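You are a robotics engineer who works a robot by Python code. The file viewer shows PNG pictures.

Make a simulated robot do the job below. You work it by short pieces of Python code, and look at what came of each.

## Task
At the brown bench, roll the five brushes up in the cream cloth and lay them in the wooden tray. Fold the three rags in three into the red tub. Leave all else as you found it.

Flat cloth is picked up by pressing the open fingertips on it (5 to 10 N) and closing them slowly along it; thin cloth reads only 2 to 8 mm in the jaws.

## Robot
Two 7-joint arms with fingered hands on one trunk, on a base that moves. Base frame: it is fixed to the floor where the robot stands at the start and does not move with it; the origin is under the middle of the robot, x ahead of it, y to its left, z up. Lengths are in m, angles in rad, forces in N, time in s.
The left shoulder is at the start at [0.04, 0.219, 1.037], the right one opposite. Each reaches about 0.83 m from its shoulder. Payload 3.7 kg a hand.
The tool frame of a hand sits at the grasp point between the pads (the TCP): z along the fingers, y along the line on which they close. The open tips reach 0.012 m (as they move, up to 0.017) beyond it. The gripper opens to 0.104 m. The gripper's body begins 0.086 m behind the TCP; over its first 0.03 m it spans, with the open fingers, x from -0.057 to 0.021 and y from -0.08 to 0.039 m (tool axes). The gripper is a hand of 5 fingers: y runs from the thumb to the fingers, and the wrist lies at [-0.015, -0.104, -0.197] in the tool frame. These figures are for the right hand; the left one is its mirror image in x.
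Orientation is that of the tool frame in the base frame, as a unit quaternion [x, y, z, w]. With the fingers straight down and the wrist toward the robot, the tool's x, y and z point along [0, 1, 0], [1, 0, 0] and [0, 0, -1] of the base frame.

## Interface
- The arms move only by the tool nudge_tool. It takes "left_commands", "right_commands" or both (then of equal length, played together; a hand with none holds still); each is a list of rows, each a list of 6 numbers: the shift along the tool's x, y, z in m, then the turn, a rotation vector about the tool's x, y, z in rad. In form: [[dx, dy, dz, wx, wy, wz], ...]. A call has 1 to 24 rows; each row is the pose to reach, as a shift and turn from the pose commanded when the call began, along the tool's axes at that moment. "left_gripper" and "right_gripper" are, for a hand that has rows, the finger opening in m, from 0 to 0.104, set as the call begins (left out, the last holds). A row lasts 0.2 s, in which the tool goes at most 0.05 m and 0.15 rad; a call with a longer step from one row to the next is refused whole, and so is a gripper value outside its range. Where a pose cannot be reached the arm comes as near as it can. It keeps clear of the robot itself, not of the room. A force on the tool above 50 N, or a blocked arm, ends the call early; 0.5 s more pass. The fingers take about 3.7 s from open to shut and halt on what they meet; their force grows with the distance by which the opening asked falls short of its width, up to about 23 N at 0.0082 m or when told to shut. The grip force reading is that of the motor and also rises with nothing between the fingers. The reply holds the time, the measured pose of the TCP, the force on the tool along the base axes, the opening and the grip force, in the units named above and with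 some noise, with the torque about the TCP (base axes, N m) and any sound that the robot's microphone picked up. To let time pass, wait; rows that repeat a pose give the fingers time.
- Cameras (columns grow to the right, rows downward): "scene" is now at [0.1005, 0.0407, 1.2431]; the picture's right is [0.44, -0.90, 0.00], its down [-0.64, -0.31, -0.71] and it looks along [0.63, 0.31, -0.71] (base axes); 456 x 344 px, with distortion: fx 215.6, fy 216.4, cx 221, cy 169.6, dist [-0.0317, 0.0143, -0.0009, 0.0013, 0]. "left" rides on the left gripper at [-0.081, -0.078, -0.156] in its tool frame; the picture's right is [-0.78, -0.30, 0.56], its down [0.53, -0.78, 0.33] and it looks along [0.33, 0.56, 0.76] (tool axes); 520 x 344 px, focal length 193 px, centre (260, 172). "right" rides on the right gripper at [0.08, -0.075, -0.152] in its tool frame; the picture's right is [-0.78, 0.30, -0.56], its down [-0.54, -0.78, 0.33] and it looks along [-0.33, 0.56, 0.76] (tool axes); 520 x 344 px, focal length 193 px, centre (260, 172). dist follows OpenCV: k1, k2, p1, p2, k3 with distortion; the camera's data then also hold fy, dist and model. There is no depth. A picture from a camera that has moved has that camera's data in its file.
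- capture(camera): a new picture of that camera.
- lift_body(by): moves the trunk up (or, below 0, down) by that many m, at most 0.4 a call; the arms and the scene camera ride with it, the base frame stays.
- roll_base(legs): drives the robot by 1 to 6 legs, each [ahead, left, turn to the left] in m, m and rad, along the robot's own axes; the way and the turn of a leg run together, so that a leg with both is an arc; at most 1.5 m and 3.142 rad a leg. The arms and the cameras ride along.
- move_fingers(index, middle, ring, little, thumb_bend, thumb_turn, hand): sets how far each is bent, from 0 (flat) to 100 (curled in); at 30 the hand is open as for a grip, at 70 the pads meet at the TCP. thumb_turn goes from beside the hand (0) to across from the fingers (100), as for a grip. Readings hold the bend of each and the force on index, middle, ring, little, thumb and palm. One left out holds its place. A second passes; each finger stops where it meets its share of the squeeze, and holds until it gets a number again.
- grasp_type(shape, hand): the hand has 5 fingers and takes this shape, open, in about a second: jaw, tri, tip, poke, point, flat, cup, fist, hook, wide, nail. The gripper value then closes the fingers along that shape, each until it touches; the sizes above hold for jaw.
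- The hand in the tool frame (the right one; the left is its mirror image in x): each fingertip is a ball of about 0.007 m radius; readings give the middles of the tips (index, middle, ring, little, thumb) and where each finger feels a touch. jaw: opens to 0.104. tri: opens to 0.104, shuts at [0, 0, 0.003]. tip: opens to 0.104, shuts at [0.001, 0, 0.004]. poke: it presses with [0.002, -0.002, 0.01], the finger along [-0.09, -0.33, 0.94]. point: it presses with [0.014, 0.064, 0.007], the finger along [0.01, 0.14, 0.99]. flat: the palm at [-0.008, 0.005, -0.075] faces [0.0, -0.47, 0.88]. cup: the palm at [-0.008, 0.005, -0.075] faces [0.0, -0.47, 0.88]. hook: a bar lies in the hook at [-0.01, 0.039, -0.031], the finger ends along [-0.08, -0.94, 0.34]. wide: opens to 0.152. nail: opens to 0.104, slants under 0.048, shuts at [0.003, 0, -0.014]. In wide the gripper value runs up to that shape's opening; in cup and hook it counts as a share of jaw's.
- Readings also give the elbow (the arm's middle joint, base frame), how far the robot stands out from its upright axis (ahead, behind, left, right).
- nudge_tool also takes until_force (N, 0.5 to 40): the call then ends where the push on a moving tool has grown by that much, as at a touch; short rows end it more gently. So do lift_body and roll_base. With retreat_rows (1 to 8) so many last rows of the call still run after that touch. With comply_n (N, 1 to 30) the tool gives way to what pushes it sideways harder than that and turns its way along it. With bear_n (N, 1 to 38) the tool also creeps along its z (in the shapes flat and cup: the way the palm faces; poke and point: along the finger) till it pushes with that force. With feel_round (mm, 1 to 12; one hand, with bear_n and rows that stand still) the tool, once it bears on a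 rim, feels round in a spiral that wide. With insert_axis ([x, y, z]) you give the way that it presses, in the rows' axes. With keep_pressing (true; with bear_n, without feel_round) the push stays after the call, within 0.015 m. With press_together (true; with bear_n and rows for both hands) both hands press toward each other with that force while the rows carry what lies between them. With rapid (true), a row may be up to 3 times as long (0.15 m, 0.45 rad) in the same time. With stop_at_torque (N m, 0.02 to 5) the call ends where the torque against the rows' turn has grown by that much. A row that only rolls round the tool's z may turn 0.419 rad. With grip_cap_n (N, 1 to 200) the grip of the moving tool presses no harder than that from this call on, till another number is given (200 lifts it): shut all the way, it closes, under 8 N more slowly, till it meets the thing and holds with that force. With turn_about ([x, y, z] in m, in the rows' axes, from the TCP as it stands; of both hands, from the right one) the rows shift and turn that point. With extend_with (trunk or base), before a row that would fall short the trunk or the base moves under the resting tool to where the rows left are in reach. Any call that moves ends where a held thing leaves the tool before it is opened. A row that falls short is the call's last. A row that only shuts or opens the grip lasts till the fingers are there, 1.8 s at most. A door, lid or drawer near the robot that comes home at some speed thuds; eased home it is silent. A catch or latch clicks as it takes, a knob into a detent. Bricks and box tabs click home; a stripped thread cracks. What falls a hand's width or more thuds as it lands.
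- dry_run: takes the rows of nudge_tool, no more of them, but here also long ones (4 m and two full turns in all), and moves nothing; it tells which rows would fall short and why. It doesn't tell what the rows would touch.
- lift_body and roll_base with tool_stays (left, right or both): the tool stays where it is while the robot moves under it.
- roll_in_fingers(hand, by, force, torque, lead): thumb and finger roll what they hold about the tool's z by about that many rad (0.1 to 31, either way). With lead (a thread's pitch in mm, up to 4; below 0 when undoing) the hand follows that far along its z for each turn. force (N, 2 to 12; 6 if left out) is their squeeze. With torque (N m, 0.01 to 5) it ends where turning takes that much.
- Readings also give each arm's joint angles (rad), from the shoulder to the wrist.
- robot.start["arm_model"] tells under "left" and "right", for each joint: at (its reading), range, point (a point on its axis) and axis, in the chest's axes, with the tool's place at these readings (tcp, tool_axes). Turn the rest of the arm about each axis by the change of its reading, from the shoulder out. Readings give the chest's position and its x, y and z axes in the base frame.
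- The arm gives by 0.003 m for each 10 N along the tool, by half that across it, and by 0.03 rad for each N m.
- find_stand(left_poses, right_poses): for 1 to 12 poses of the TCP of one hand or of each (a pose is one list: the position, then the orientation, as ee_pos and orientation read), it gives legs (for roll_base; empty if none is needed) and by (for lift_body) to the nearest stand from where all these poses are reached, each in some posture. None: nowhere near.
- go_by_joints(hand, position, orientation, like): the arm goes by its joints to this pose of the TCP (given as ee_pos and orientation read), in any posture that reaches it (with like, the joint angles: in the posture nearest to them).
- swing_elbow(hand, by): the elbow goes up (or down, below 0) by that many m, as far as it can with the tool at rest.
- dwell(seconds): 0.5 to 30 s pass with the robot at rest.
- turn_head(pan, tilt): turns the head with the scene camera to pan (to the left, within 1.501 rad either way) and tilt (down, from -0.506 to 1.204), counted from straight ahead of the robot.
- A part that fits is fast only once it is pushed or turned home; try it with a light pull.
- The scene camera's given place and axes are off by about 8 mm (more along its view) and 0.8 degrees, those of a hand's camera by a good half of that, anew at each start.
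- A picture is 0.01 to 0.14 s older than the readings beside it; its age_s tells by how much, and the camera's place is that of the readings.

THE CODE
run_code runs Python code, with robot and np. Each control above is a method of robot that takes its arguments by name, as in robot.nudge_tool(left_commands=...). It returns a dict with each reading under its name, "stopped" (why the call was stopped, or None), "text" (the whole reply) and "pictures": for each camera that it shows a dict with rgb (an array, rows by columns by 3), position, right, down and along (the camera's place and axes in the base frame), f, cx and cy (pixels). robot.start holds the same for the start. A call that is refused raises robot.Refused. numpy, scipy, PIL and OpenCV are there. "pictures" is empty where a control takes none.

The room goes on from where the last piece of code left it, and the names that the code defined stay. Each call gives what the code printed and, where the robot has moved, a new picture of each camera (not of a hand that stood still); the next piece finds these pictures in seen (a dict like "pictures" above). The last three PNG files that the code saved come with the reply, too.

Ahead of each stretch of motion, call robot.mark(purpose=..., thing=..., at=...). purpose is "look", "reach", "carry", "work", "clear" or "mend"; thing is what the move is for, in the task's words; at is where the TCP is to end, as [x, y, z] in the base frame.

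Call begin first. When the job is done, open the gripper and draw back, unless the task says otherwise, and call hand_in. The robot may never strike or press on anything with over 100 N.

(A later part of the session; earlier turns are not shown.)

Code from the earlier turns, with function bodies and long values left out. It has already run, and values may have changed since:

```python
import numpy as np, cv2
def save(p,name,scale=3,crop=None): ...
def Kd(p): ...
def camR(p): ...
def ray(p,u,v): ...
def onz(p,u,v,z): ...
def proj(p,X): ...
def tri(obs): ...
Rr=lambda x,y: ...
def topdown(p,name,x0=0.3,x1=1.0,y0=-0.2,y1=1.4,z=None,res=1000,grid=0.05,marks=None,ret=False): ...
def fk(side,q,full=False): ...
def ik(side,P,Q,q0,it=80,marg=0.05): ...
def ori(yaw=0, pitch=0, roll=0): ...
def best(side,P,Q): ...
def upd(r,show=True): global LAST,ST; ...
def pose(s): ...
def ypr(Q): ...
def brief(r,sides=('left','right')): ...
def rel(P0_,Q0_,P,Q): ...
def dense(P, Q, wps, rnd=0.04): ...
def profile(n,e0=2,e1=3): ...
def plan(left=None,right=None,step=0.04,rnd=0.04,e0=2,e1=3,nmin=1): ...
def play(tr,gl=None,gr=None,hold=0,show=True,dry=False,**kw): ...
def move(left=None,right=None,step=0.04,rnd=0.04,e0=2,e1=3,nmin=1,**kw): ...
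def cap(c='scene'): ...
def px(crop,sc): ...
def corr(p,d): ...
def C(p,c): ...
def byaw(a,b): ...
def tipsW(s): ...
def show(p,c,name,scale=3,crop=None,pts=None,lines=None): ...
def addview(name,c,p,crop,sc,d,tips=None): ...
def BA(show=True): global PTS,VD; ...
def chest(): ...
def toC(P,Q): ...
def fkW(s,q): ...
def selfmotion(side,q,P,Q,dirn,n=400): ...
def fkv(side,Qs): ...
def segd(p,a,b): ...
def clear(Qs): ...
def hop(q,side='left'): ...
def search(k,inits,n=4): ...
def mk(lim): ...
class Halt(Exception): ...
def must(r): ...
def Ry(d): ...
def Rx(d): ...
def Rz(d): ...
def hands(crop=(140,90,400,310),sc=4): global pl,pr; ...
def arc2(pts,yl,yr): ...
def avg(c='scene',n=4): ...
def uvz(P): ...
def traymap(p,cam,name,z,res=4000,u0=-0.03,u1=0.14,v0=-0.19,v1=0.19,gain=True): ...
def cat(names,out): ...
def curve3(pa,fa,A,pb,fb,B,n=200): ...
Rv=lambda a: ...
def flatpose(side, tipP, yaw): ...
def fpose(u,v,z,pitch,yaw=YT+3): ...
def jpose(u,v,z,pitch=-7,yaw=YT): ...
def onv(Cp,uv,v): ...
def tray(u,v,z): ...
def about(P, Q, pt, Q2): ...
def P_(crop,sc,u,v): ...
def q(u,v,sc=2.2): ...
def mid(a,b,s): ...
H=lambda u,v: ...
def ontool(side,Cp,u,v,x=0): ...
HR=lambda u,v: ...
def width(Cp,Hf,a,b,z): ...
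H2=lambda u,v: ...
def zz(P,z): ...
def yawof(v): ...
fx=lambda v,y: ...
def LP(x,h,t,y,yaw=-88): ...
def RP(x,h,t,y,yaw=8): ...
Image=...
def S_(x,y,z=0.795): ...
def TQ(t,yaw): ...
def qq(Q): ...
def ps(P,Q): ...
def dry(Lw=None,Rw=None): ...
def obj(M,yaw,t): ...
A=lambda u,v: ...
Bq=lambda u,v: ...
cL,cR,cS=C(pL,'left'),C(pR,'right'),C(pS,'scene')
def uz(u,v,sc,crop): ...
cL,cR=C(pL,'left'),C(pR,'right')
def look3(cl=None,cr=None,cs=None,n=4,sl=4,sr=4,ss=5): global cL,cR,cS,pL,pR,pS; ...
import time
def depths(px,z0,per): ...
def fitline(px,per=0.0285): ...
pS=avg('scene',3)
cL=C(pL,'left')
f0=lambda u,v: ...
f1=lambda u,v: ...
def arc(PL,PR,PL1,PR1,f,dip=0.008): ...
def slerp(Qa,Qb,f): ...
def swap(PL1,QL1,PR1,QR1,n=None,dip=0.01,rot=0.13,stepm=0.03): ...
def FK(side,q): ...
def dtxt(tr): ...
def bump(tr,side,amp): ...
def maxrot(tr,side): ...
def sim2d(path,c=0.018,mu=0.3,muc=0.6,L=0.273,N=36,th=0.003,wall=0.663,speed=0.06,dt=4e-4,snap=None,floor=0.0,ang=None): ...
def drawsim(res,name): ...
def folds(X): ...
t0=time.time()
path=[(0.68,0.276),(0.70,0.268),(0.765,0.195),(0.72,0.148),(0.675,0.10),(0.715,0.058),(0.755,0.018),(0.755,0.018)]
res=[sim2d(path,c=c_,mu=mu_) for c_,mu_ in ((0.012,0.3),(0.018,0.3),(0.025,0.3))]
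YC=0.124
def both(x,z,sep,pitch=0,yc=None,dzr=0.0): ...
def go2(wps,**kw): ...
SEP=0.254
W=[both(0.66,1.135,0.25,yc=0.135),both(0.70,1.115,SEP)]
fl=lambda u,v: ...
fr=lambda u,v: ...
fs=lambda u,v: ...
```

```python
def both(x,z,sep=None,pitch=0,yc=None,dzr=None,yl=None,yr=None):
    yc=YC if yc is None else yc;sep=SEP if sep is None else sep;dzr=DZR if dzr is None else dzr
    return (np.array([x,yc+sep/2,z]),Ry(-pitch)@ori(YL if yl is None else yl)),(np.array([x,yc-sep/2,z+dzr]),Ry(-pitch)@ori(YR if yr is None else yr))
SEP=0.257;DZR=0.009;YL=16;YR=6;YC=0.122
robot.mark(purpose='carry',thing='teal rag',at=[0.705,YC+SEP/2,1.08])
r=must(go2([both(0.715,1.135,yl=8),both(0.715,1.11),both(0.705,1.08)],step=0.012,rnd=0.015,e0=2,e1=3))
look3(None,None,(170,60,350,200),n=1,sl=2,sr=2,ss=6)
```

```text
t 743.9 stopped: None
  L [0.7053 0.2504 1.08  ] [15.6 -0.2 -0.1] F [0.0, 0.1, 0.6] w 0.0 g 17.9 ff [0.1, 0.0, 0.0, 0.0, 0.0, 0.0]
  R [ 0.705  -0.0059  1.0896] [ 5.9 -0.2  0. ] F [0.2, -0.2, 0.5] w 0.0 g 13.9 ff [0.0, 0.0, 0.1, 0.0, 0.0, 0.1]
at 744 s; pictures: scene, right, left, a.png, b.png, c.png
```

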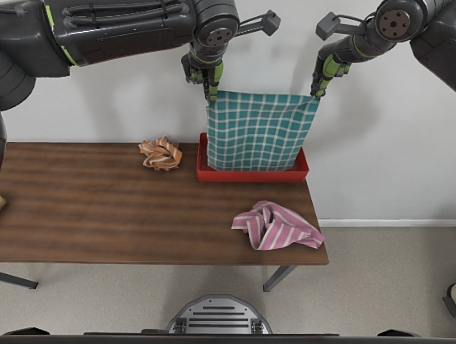

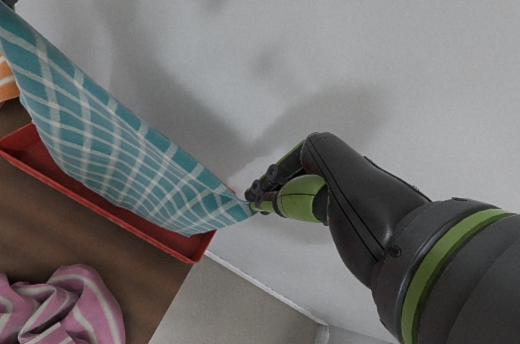

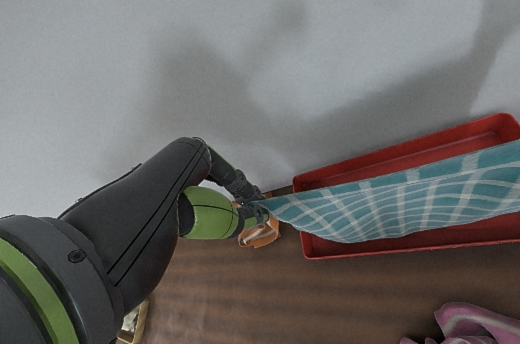

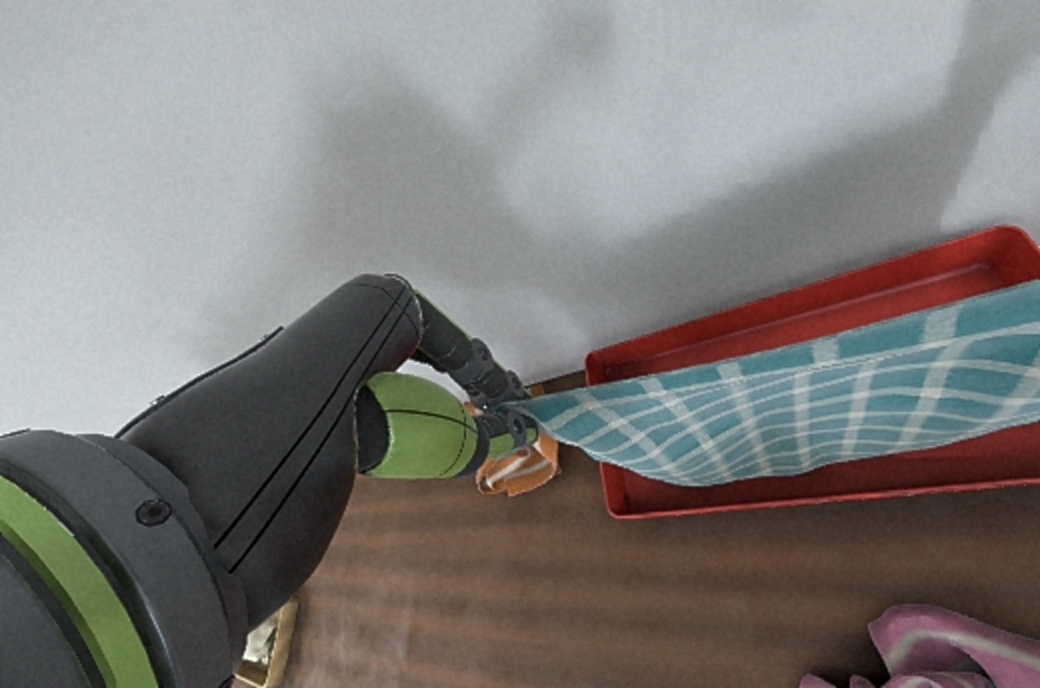

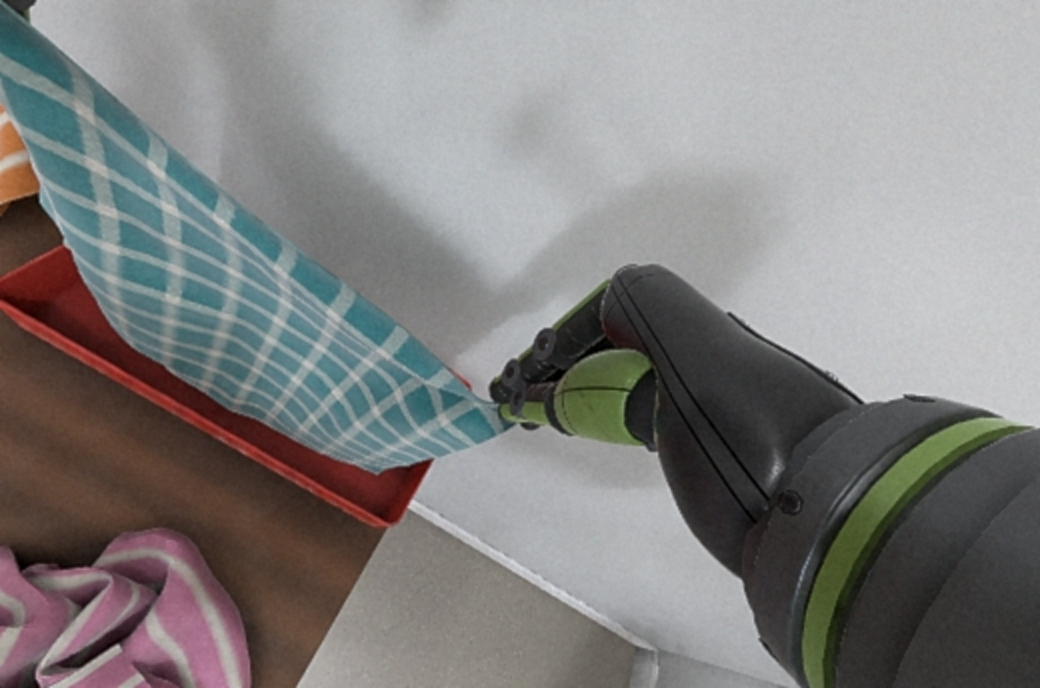

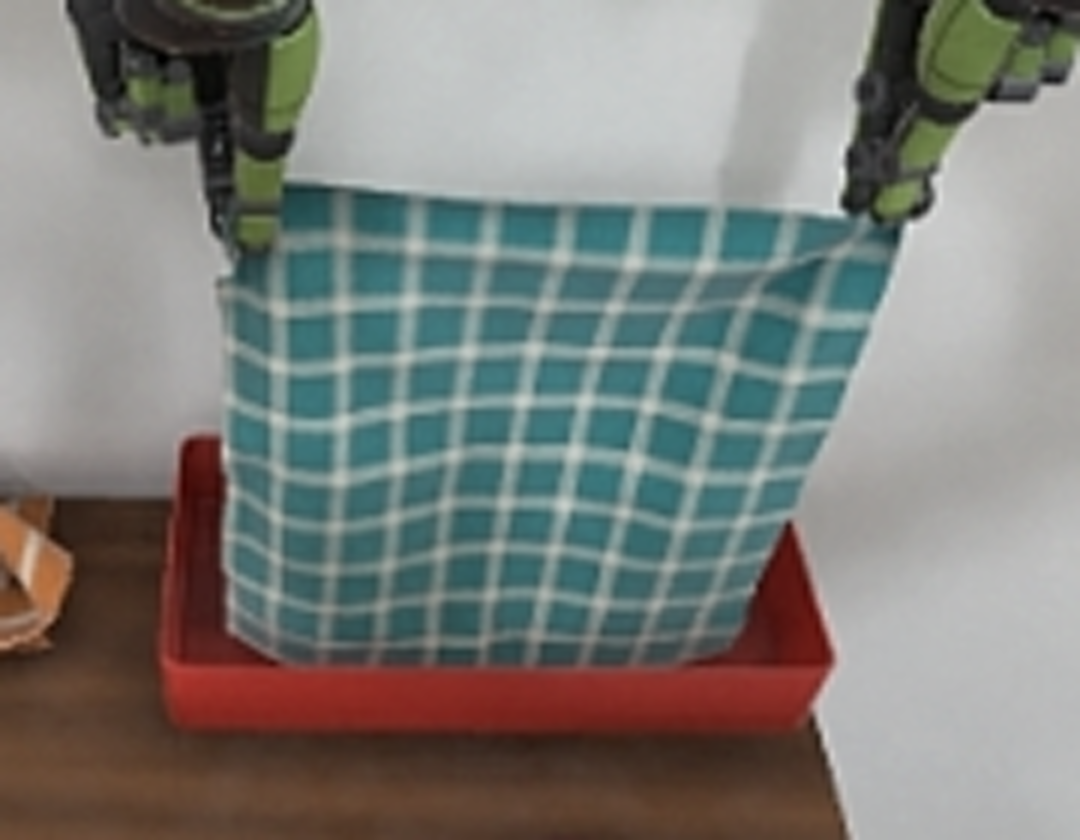

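```python
fl=lambda u,v:(cL,*uz(u,v,2,(0,0)));fr=lambda u,v:(cR,*uz(u,v,2,(0,0)));fs=lambda u,v:(cS,*uz(u,v,6,(170,60)))
print('BR',tri([fs(737,645),fr(378,472)]))
print('BL',tri([fs(228,630),fl(612,461)]))
print([onz(*fl(*p),0.797).round(3) for p in [(612,461),(650,478),(690,486),(740,480),(800,472),(860,458),(940,445),(1030,422)]])
print([onz(*fr(*p),0.797).round(3) for p in [(378,472),(320,453),(235,412),(160,362),(125,338)]])
print(onz(*fl(615,517),0.84),onz(*fr(388,525),0.84))
```

```text
BR (array([ 0.6979, -0.0139,  0.8121]), [0.0003, 0.0003])
BL (array([0.7124, 0.2844, 0.8188]), [0.0155, 0.0155])
[array([0.723, 0.308, 0.797]), array([0.699, 0.269, 0.797]), array([0.686, 0.232, 0.797]), array([0.686, 0.186, 0.797]), array([0.686, 0.138, 0.797]), array([0.691, 0.093, 0.797]), array([0.692, 0.043, 0.797]), array([ 0.699, -0.009,  0.797])]
[array([ 0.701, -0.017,  0.797]), array([0.687, 0.044, 0.797]), array([0.68 , 0.13 , 0.797]), array([0.683, 0.205, 0.797]), array([0.685, 0.237, 0.797])]
[0.664  0.2988 0.84  ] [ 0.6572 -0.0449  0.84  ]
at 744 s; pictures: none, as the robot has not moved
```

```python
robot.mark(purpose='work',thing='teal rag',at=[0.775,YC+SEP/2,0.984])
YL=12
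r=must(go2([both(0.705,1.064),both(0.732,1.05,pitch=3),both(0.776,0.985,pitch=10)],step=0.014,rnd=0.008,e0=2,e1=3))
look3((220,130,520,330),(0,90,300,300),(170,80,350,200),n=1,sl=4,sr=4,ss=6)
```

```text
t 746.8 stopped: None
  L [0.7758 0.2503 0.9852] [11.8  9.9 -1.8] F [0.1, -0.2, 0.6] w 0.0 g 17.9 ff [0.1, 0.0, 0.1, 0.0, 0.0, 0.1]
  R [ 0.7766 -0.0063  0.9941] [ 6.2 10.1 -1. ] F [0.2, 0.1, 0.9] w 0.0 g 13.9 ff [0.0, 0.0, 0.0, 0.0, 0.0, 0.0]
at 747 s; pictures: scene, right, left, a.png, b.png, c.png
```

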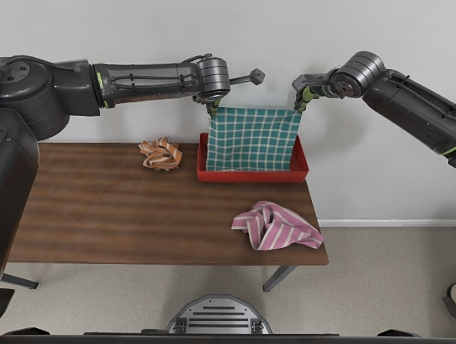

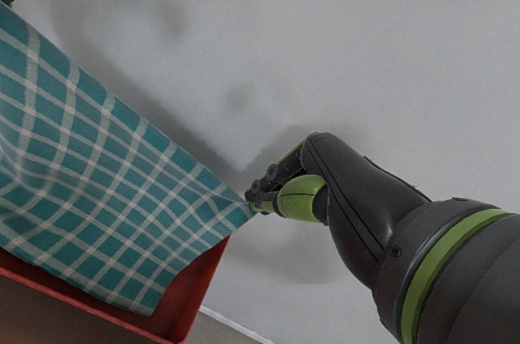

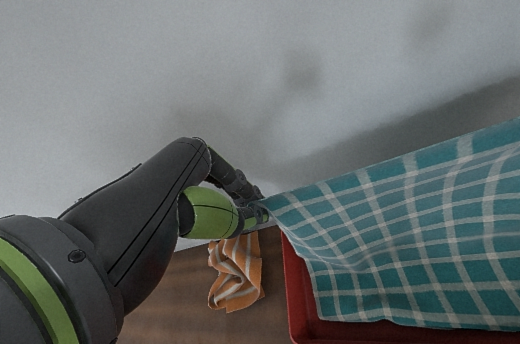

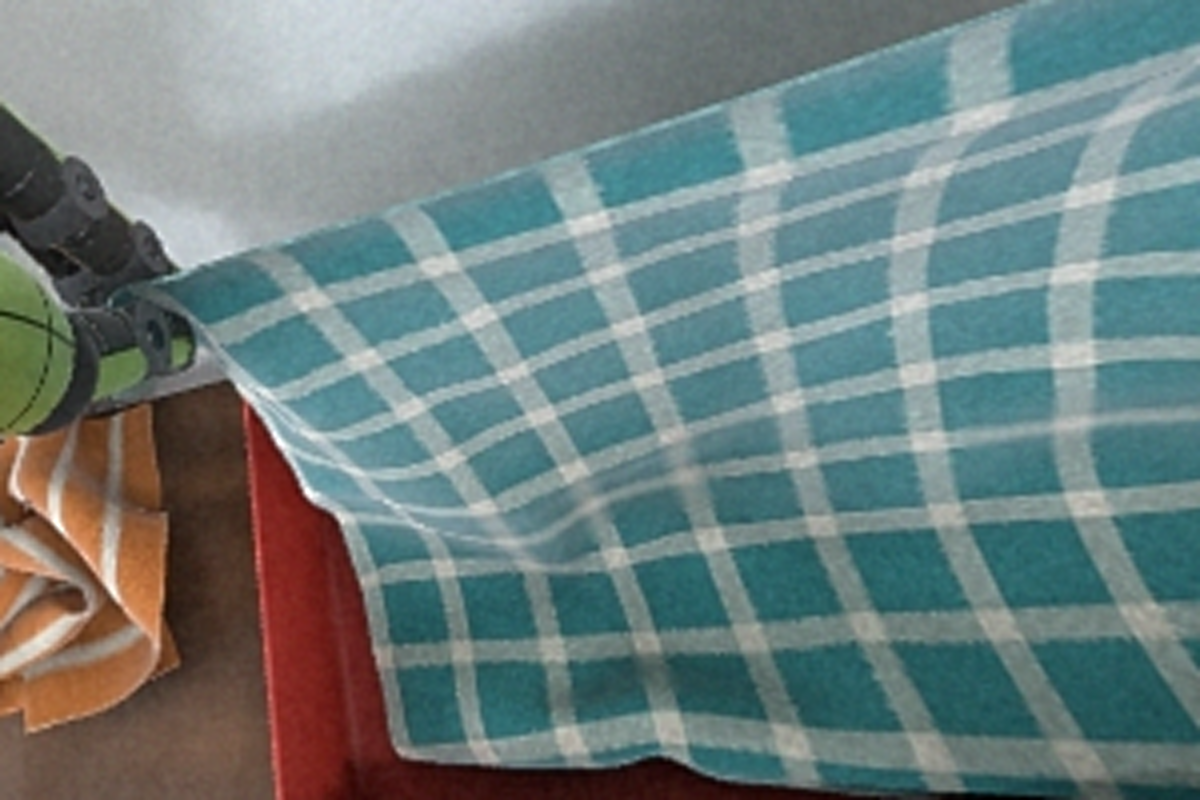

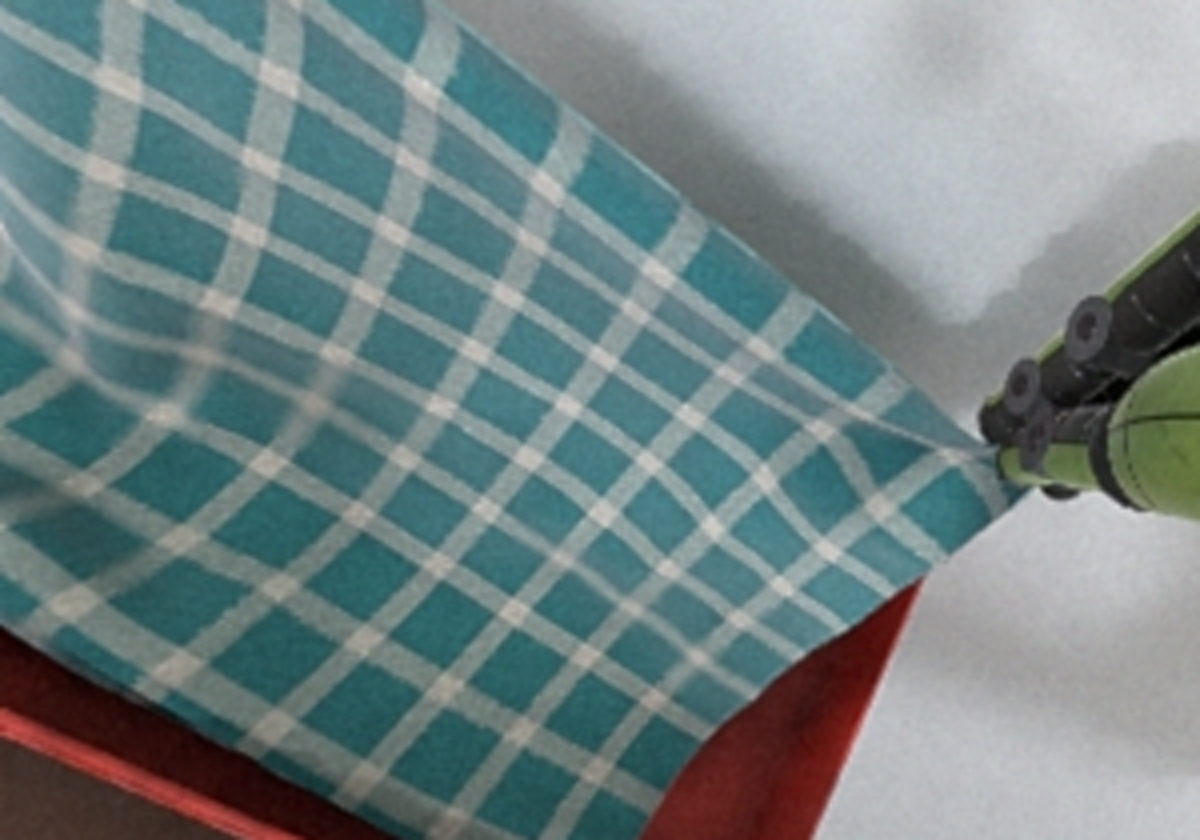

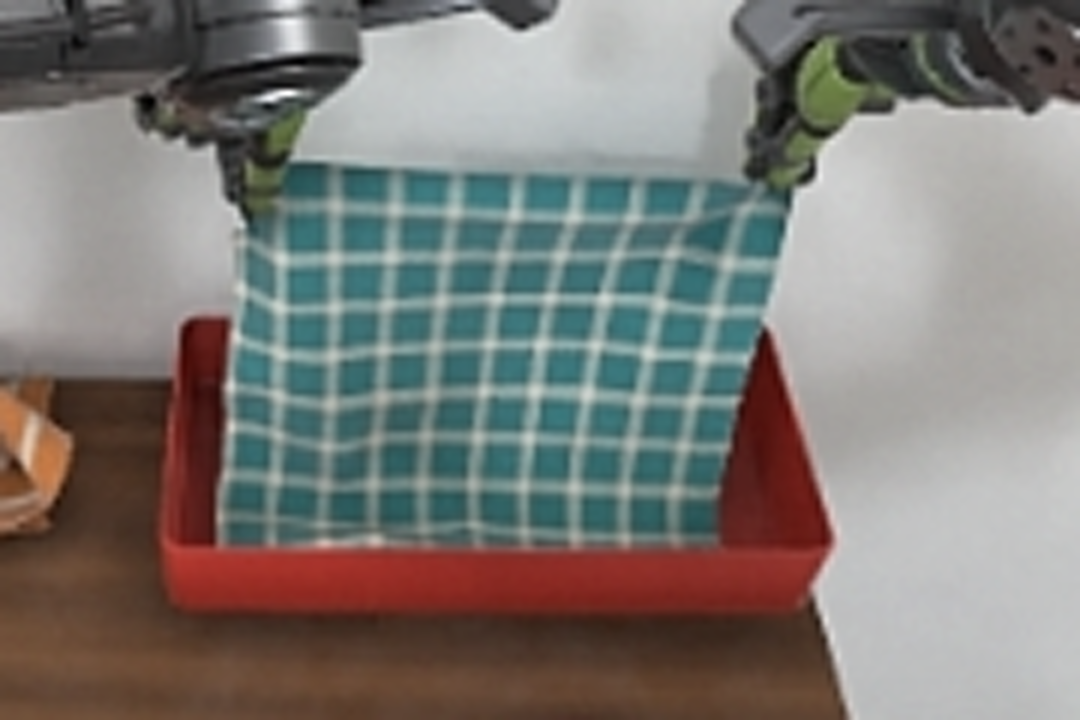

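```python
fl=lambda u,v:(cL,*uz(u,v,4,(220,130)));fr=lambda u,v:(cR,*uz(u,v,4,(0,90)))
print([onz(*fl(*p),0.786).round(3) for p in [(400,755),(570,765),(800,785),(950,795)]])
print([onz(*fr(*p),0.786).round(3) for p in [(30,645),(150,705),(350,810)]],onz(cR,150,316,0.786))
for n,a,b in [('r8',(825,523),(265,462)),('r9',(868,627),(178,540)),('r7',(797,458),(315,405)),('r6',(787,402),(335,355)),('r5',(773,342),(365,293)),('r4',(760,283),(390,230))]:
    print(n,tri([fl(*a),fr(*b)]))
topdown(cL,'a.png',0.64,0.86,-0.08,0.33,z=0.786,res=2500,grid=0.02);topdown(cR,'b.png',0.64,0.86,-0.08,0.33,z=0.786,res=2500,grid=0.02)
```

```text
[array([0.688, 0.282, 0.786]), array([0.685, 0.224, 0.786]), array([0.679, 0.163, 0.786]), array([0.677, 0.13 , 0.786])]
[array([0.676, 0.163, 0.786]), array([0.675, 0.131, 0.786]), array([0.672, 0.07 , 0.786])] [ 0.6763 -0.0127  0.786 ]
r8 (array([0.7233, 0.1353, 0.8838]), [0.0057, 0.0057])
r9 (array([0.7037, 0.1363, 0.8726]), [0.0059, 0.0059])
r7 (array([0.7352, 0.1351, 0.897 ]), [0.0051, 0.0051])
r6 (array([0.7395, 0.1339, 0.9218]), [0.006, 0.006])
r5 (array([0.7446, 0.1332, 0.9452]), [0.0056, 0.0056])
r4 (array([0.7479, 0.1327, 0.9672]), [0.0052, 0.0052])
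at 747 s; pictures: a.png, b.png
```

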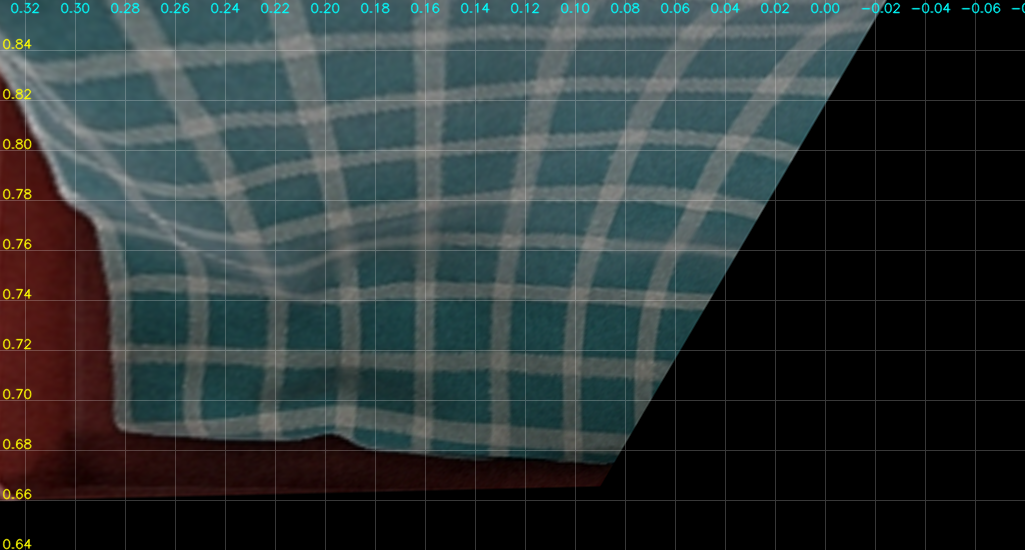

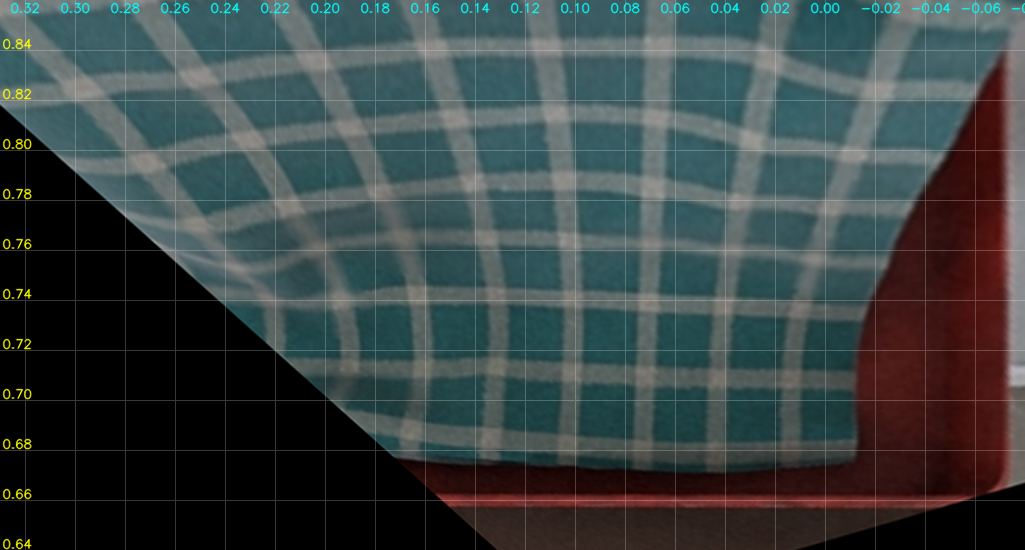

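```python
res=[]
for (x2,z2,x3) in ((0.674,0.104,0.76),(0.670,0.10,0.765)):
  for c_ in (0.014,0.02,0.026):
    path=[(0.679,0.287),(0.705,0.275),(0.776,0.201),((0.776+x2)/2,(0.201+z2)/2),(x2,z2),((x2+x3)/2,(z2+0.02)/2),(x3,0.02),(x3,0.02)]
    o=sim2d(path,c=c_,mu=0.25,L=0.284,N=38);res.append(o);print(x2,c_,folds(o[-1]))
drawsim(res,'a.png')
```

```text
0.674 0.014 hem 0.680 max 0.776 min 0.685
0.674 0.02 hem 0.674 max 0.776 min 0.690
0.674 0.026 hem 0.678 max 0.787 min 0.701
0.67 0.014 hem 0.680 max 0.776 min 0.688
0.67 0.02 hem 0.674 max 0.777 min 0.692
0.67 0.026 hem 0.678 max 0.787 min 0.703
at 747 s; pictures: a.png
```

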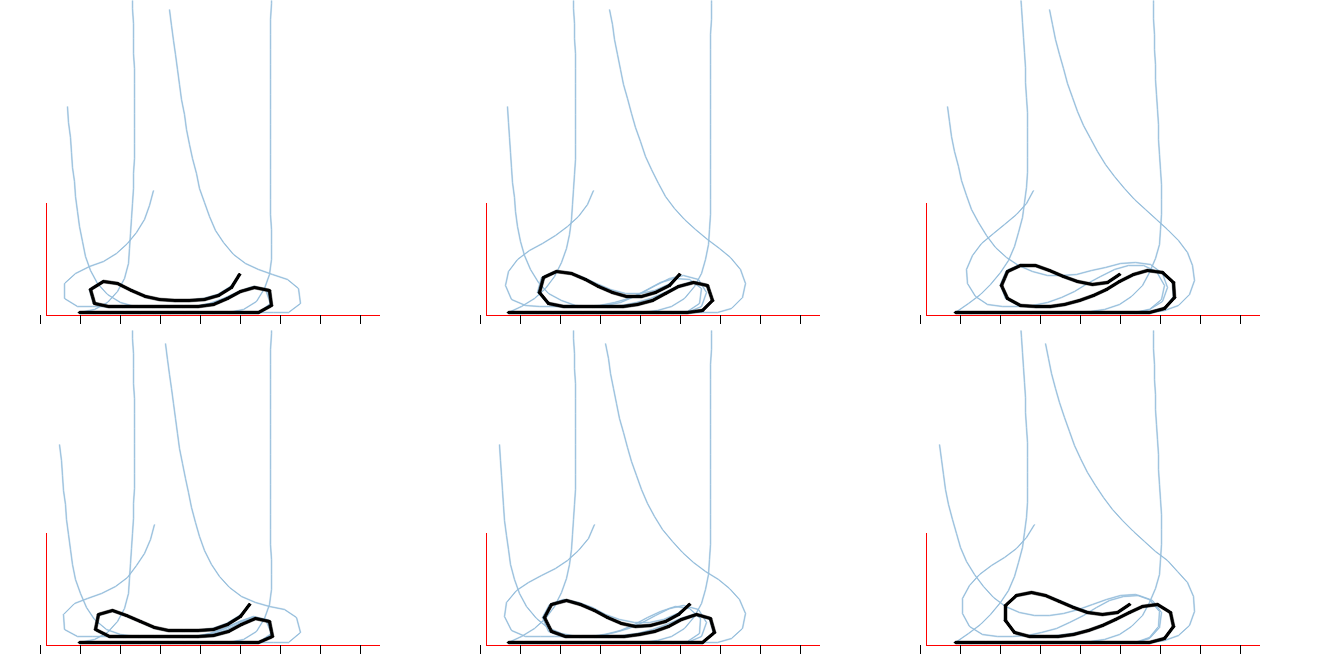

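```python
def skew(w,dl,dr): return (w[0][0]+[dl,0,0],w[0][1]),(w[1][0]+[dr,0,0],w[1][1])
YL=8
robot.mark(purpose='work',thing='teal rag',at=[0.677,YC+SEP/2,0.889])
r=must(go2([skew(both(0.672,0.889,pitch=0),0.005,-0.003)],step=0.014,e0=2,e1=3))
look3((220,60,520,300),(0,40,300,280),(170,100,350,200),n=1,sl=4,sr=4,ss=7)
```

```text
t 749.9 stopped: None
  L [0.6769 0.2503 0.8883] [ 8.2 -0.1 -0.1] F [0.2, 0.0, 0.6] w 0.0 g 18.3 ff [0.0, 0.1, 0.1, 0.0, 0.0, 0.0]
  R [ 0.669  -0.0061  0.8981] [ 5.8 -0.1  0.1] F [0.6, -0.1, 0.8] w 0.0 g 13.8 ff [0.0, 0.0, 0.1, 0.1, 0.1, 0.1]
at 750 s; pictures: scene, right, left, a.png, b.png, c.png
```

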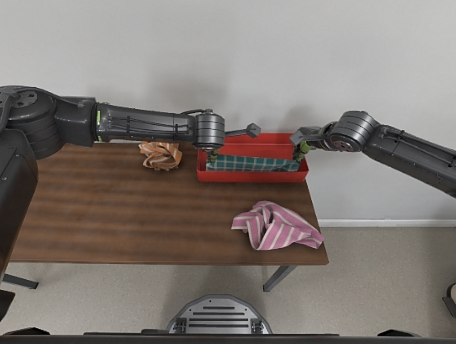

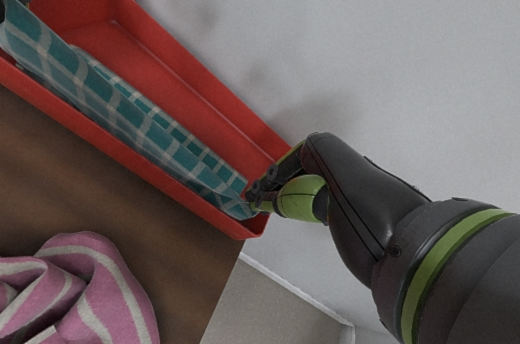

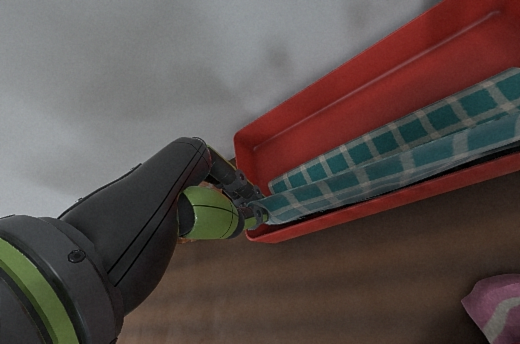

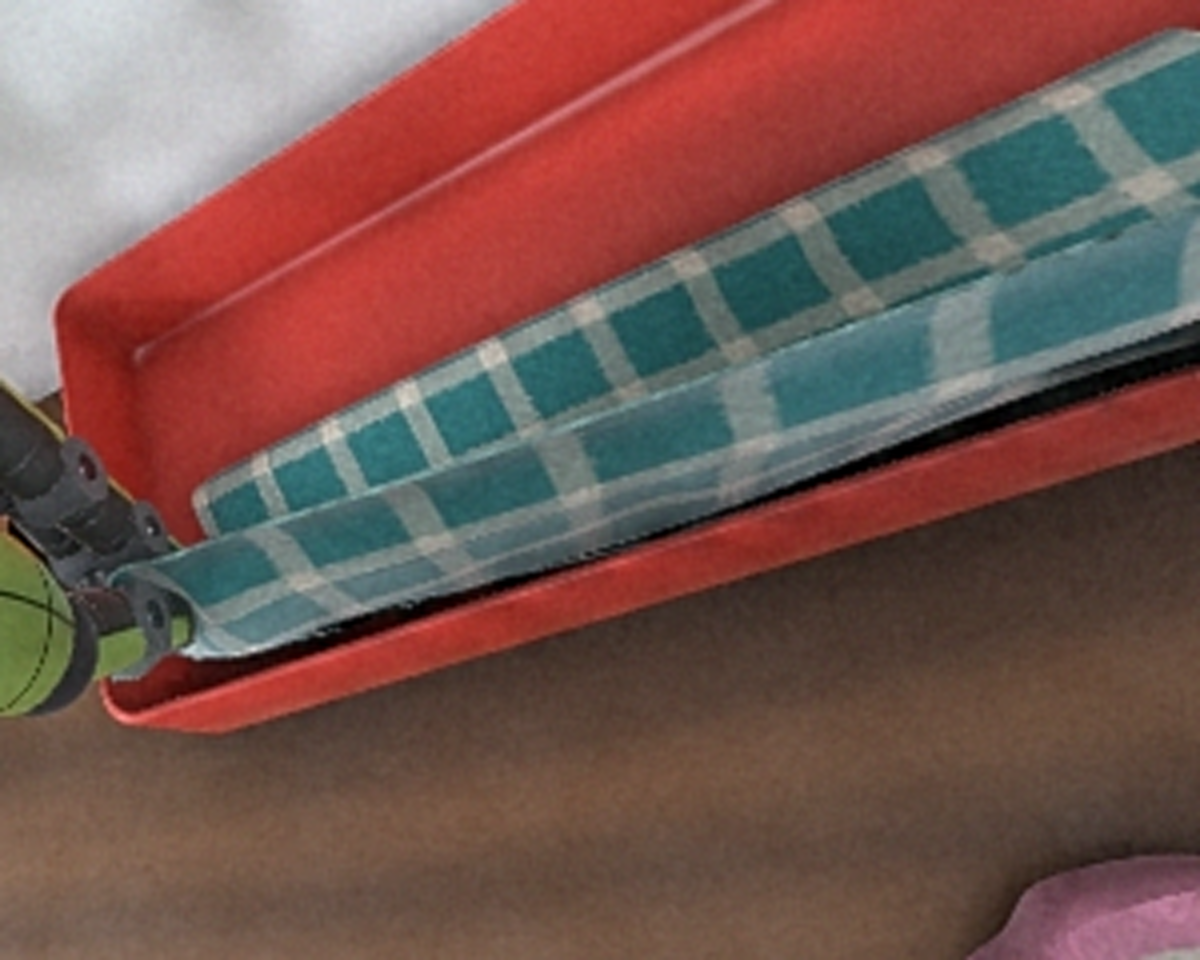

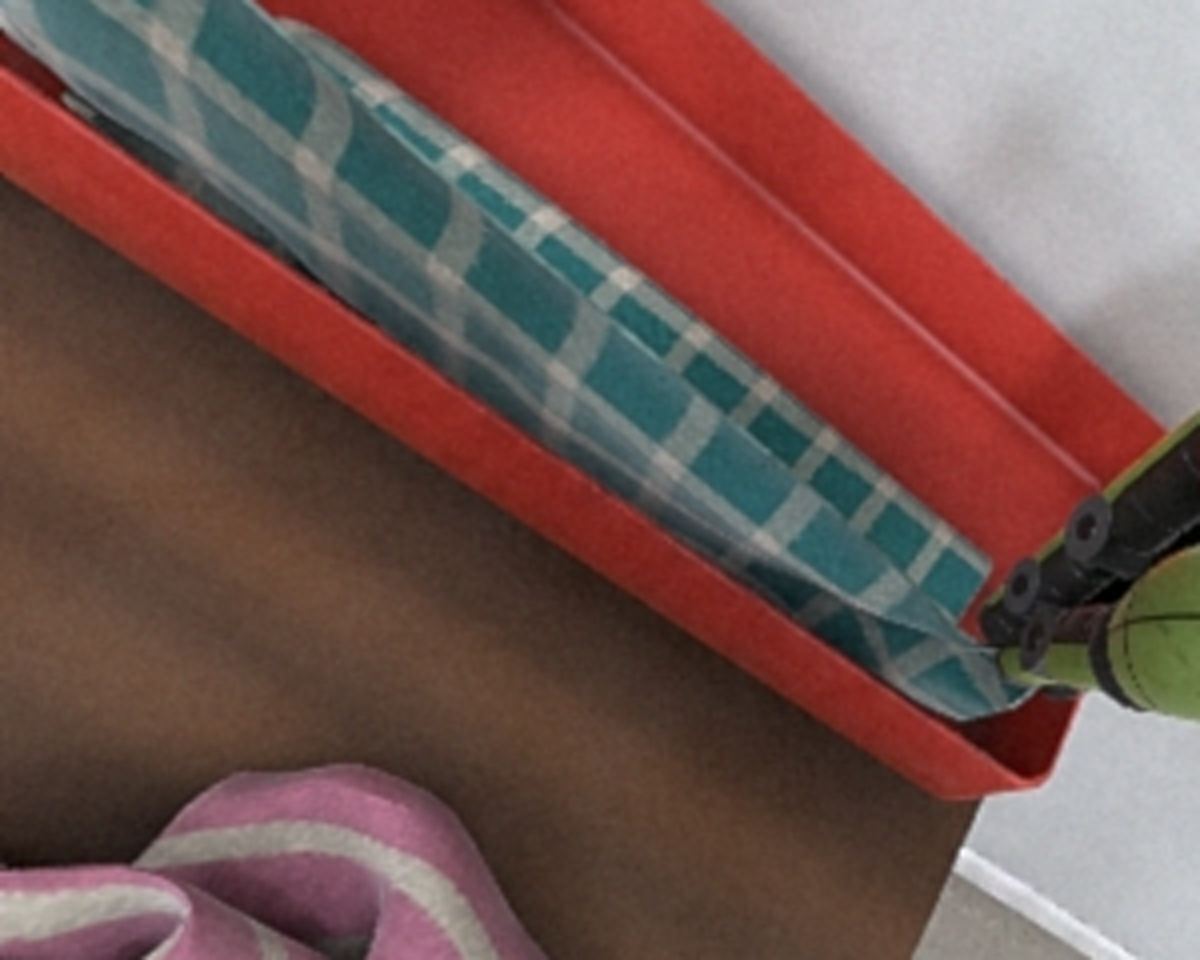

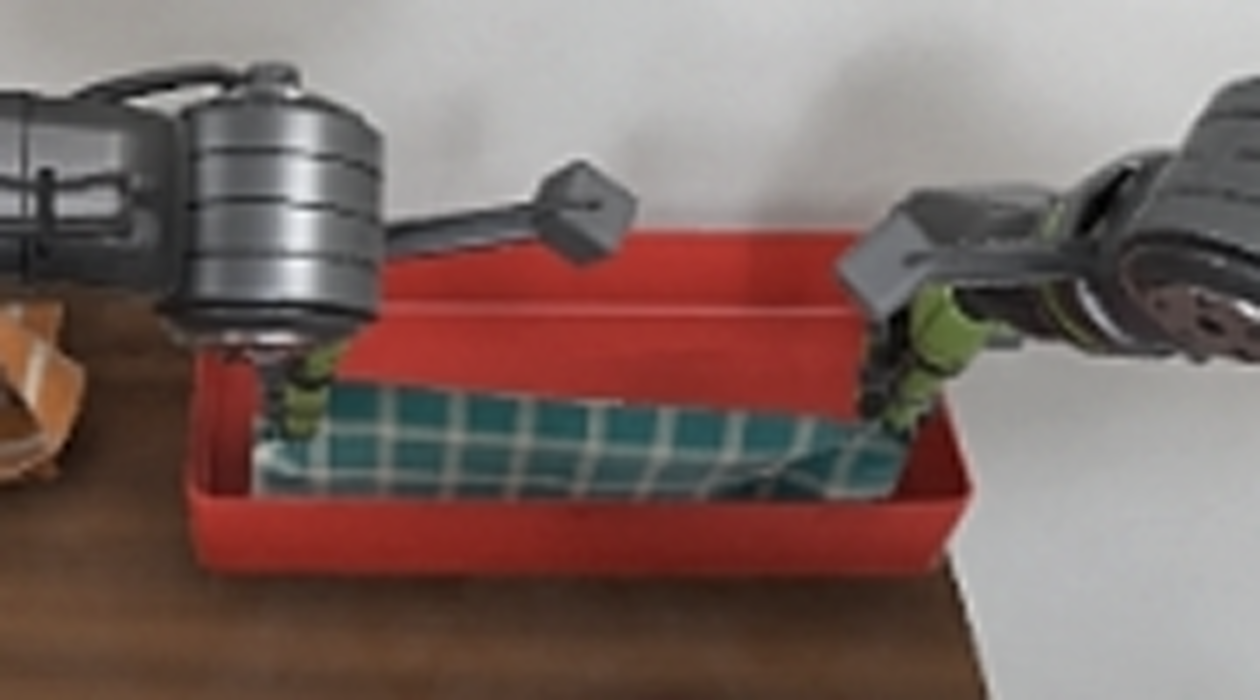

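```python
fl=lambda u,v:(cL,*uz(u,v,4,(220,60)));fr=lambda u,v:(cR,*uz(u,v,4,(0,40)))
Lp=[(260,463),(330,432),(405,393),(492,350),(588,310),(690,265),(800,213),(928,160),(1068,95)]
Rp=[(372,92),(460,155),(545,218),(622,280),(695,335),(762,388),(825,438),(885,487),(938,532)]
for a,b in zip(Lp,Rp): print(tri([fl(*a),fr(*b)]))
topdown(cL,'a.png',0.64,0.86,-0.08,0.33,z=0.795,res=2500,grid=0.02);topdown(cR,'b.png',0.64,0.86,-0.08,0.33,z=0.795,res=2500,grid=0.02)
```

```text
(array([0.7463, 0.2467, 0.7945]), [0.0021, 0.0021])
(array([0.7453, 0.2167, 0.7968]), [0.0011, 0.0011])
(array([0.7476, 0.1878, 0.7948]), [0.001, 0.001])
(array([0.7467, 0.1569, 0.7961]), [0.0015, 0.0015])
(array([0.7449, 0.1272, 0.798 ]), [0.0005, 0.0005])
(array([0.7447, 0.0983, 0.7972]), [0.0001, 0.0001])
(array([0.7456, 0.0694, 0.7954]), [0.0001, 0.0001])
(array([0.7449, 0.0399, 0.7941]), [0.0006, 0.0006])
(array([0.7432, 0.0122, 0.7956]), [0.0, 0.0])
at 750 s; pictures: a.png, b.png
```

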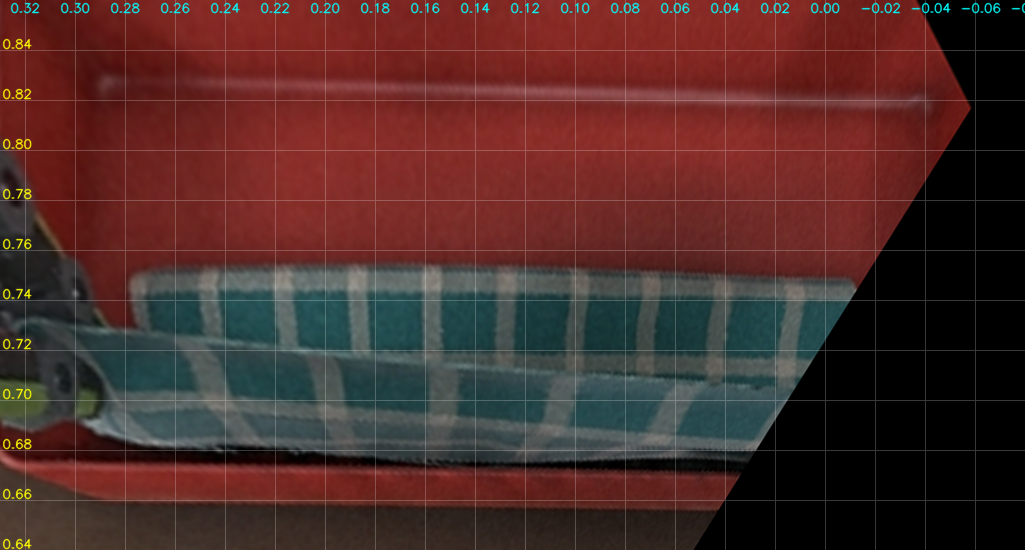

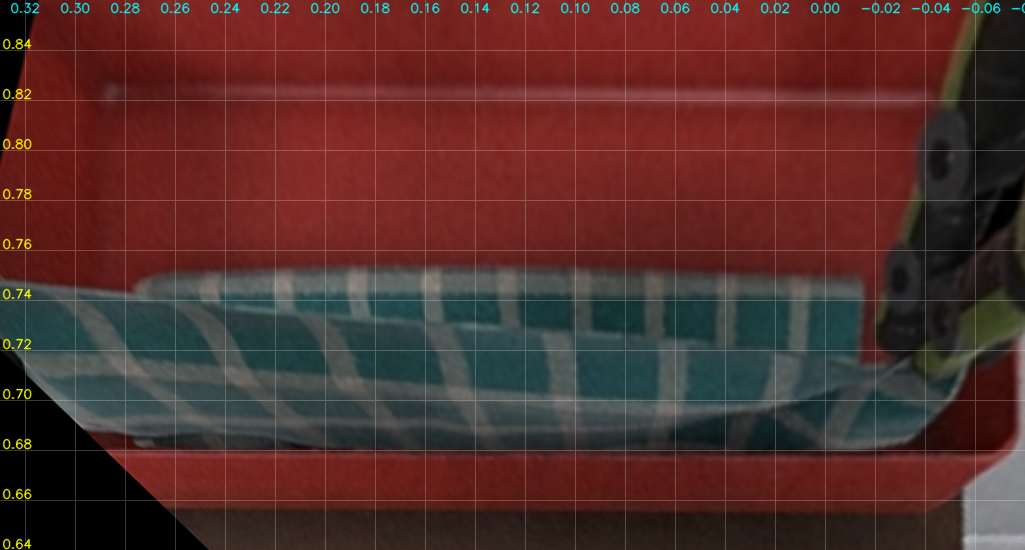

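```python
def endQ(p=8,r=12,y=12): return Ry(p)@Rx(r)@ori(-y),Ry(p)@Rx(-r)@ori(y)
QLe,QRe=endQ()
Lw=[(np.array([0.741,YC+0.127,0.812]),QLe)];Rw=[(np.array([0.746,YC-0.127,0.817]),QRe)]
print(dry(Lw,Rw))
robot.mark(purpose='work',thing='teal rag',at=[0.741,YC+0.127,0.812])
r=move(left=Lw,right=Rw,step=0.012,e0=2,e1=3)
look3((200,80,520,344),(0,60,320,344),(170,100,350,200),n=1,sl=4,sr=4,ss=7)
```

```text
every row is in reach
t 753.1 stopped: None
  L [0.7412 0.2486 0.8126] [-13.8 -10.6   9.6] F [-0.1, -0.2, 1.0] w 0.0 g 18.2 ff [0.1, 0.0, 0.0, 0.1, 0.0, 0.0]
  R [ 0.746  -0.0051  0.8171] [ 13.7 -10.2 -10.2] F [0.1, 0.8, 0.8] w 0.0 g 14.3 ff [0.1, 0.0, 0.0, 0.0, 0.0, 0.1]
at 753 s; pictures: scene, right, left, a.png, b.png, c.png
```

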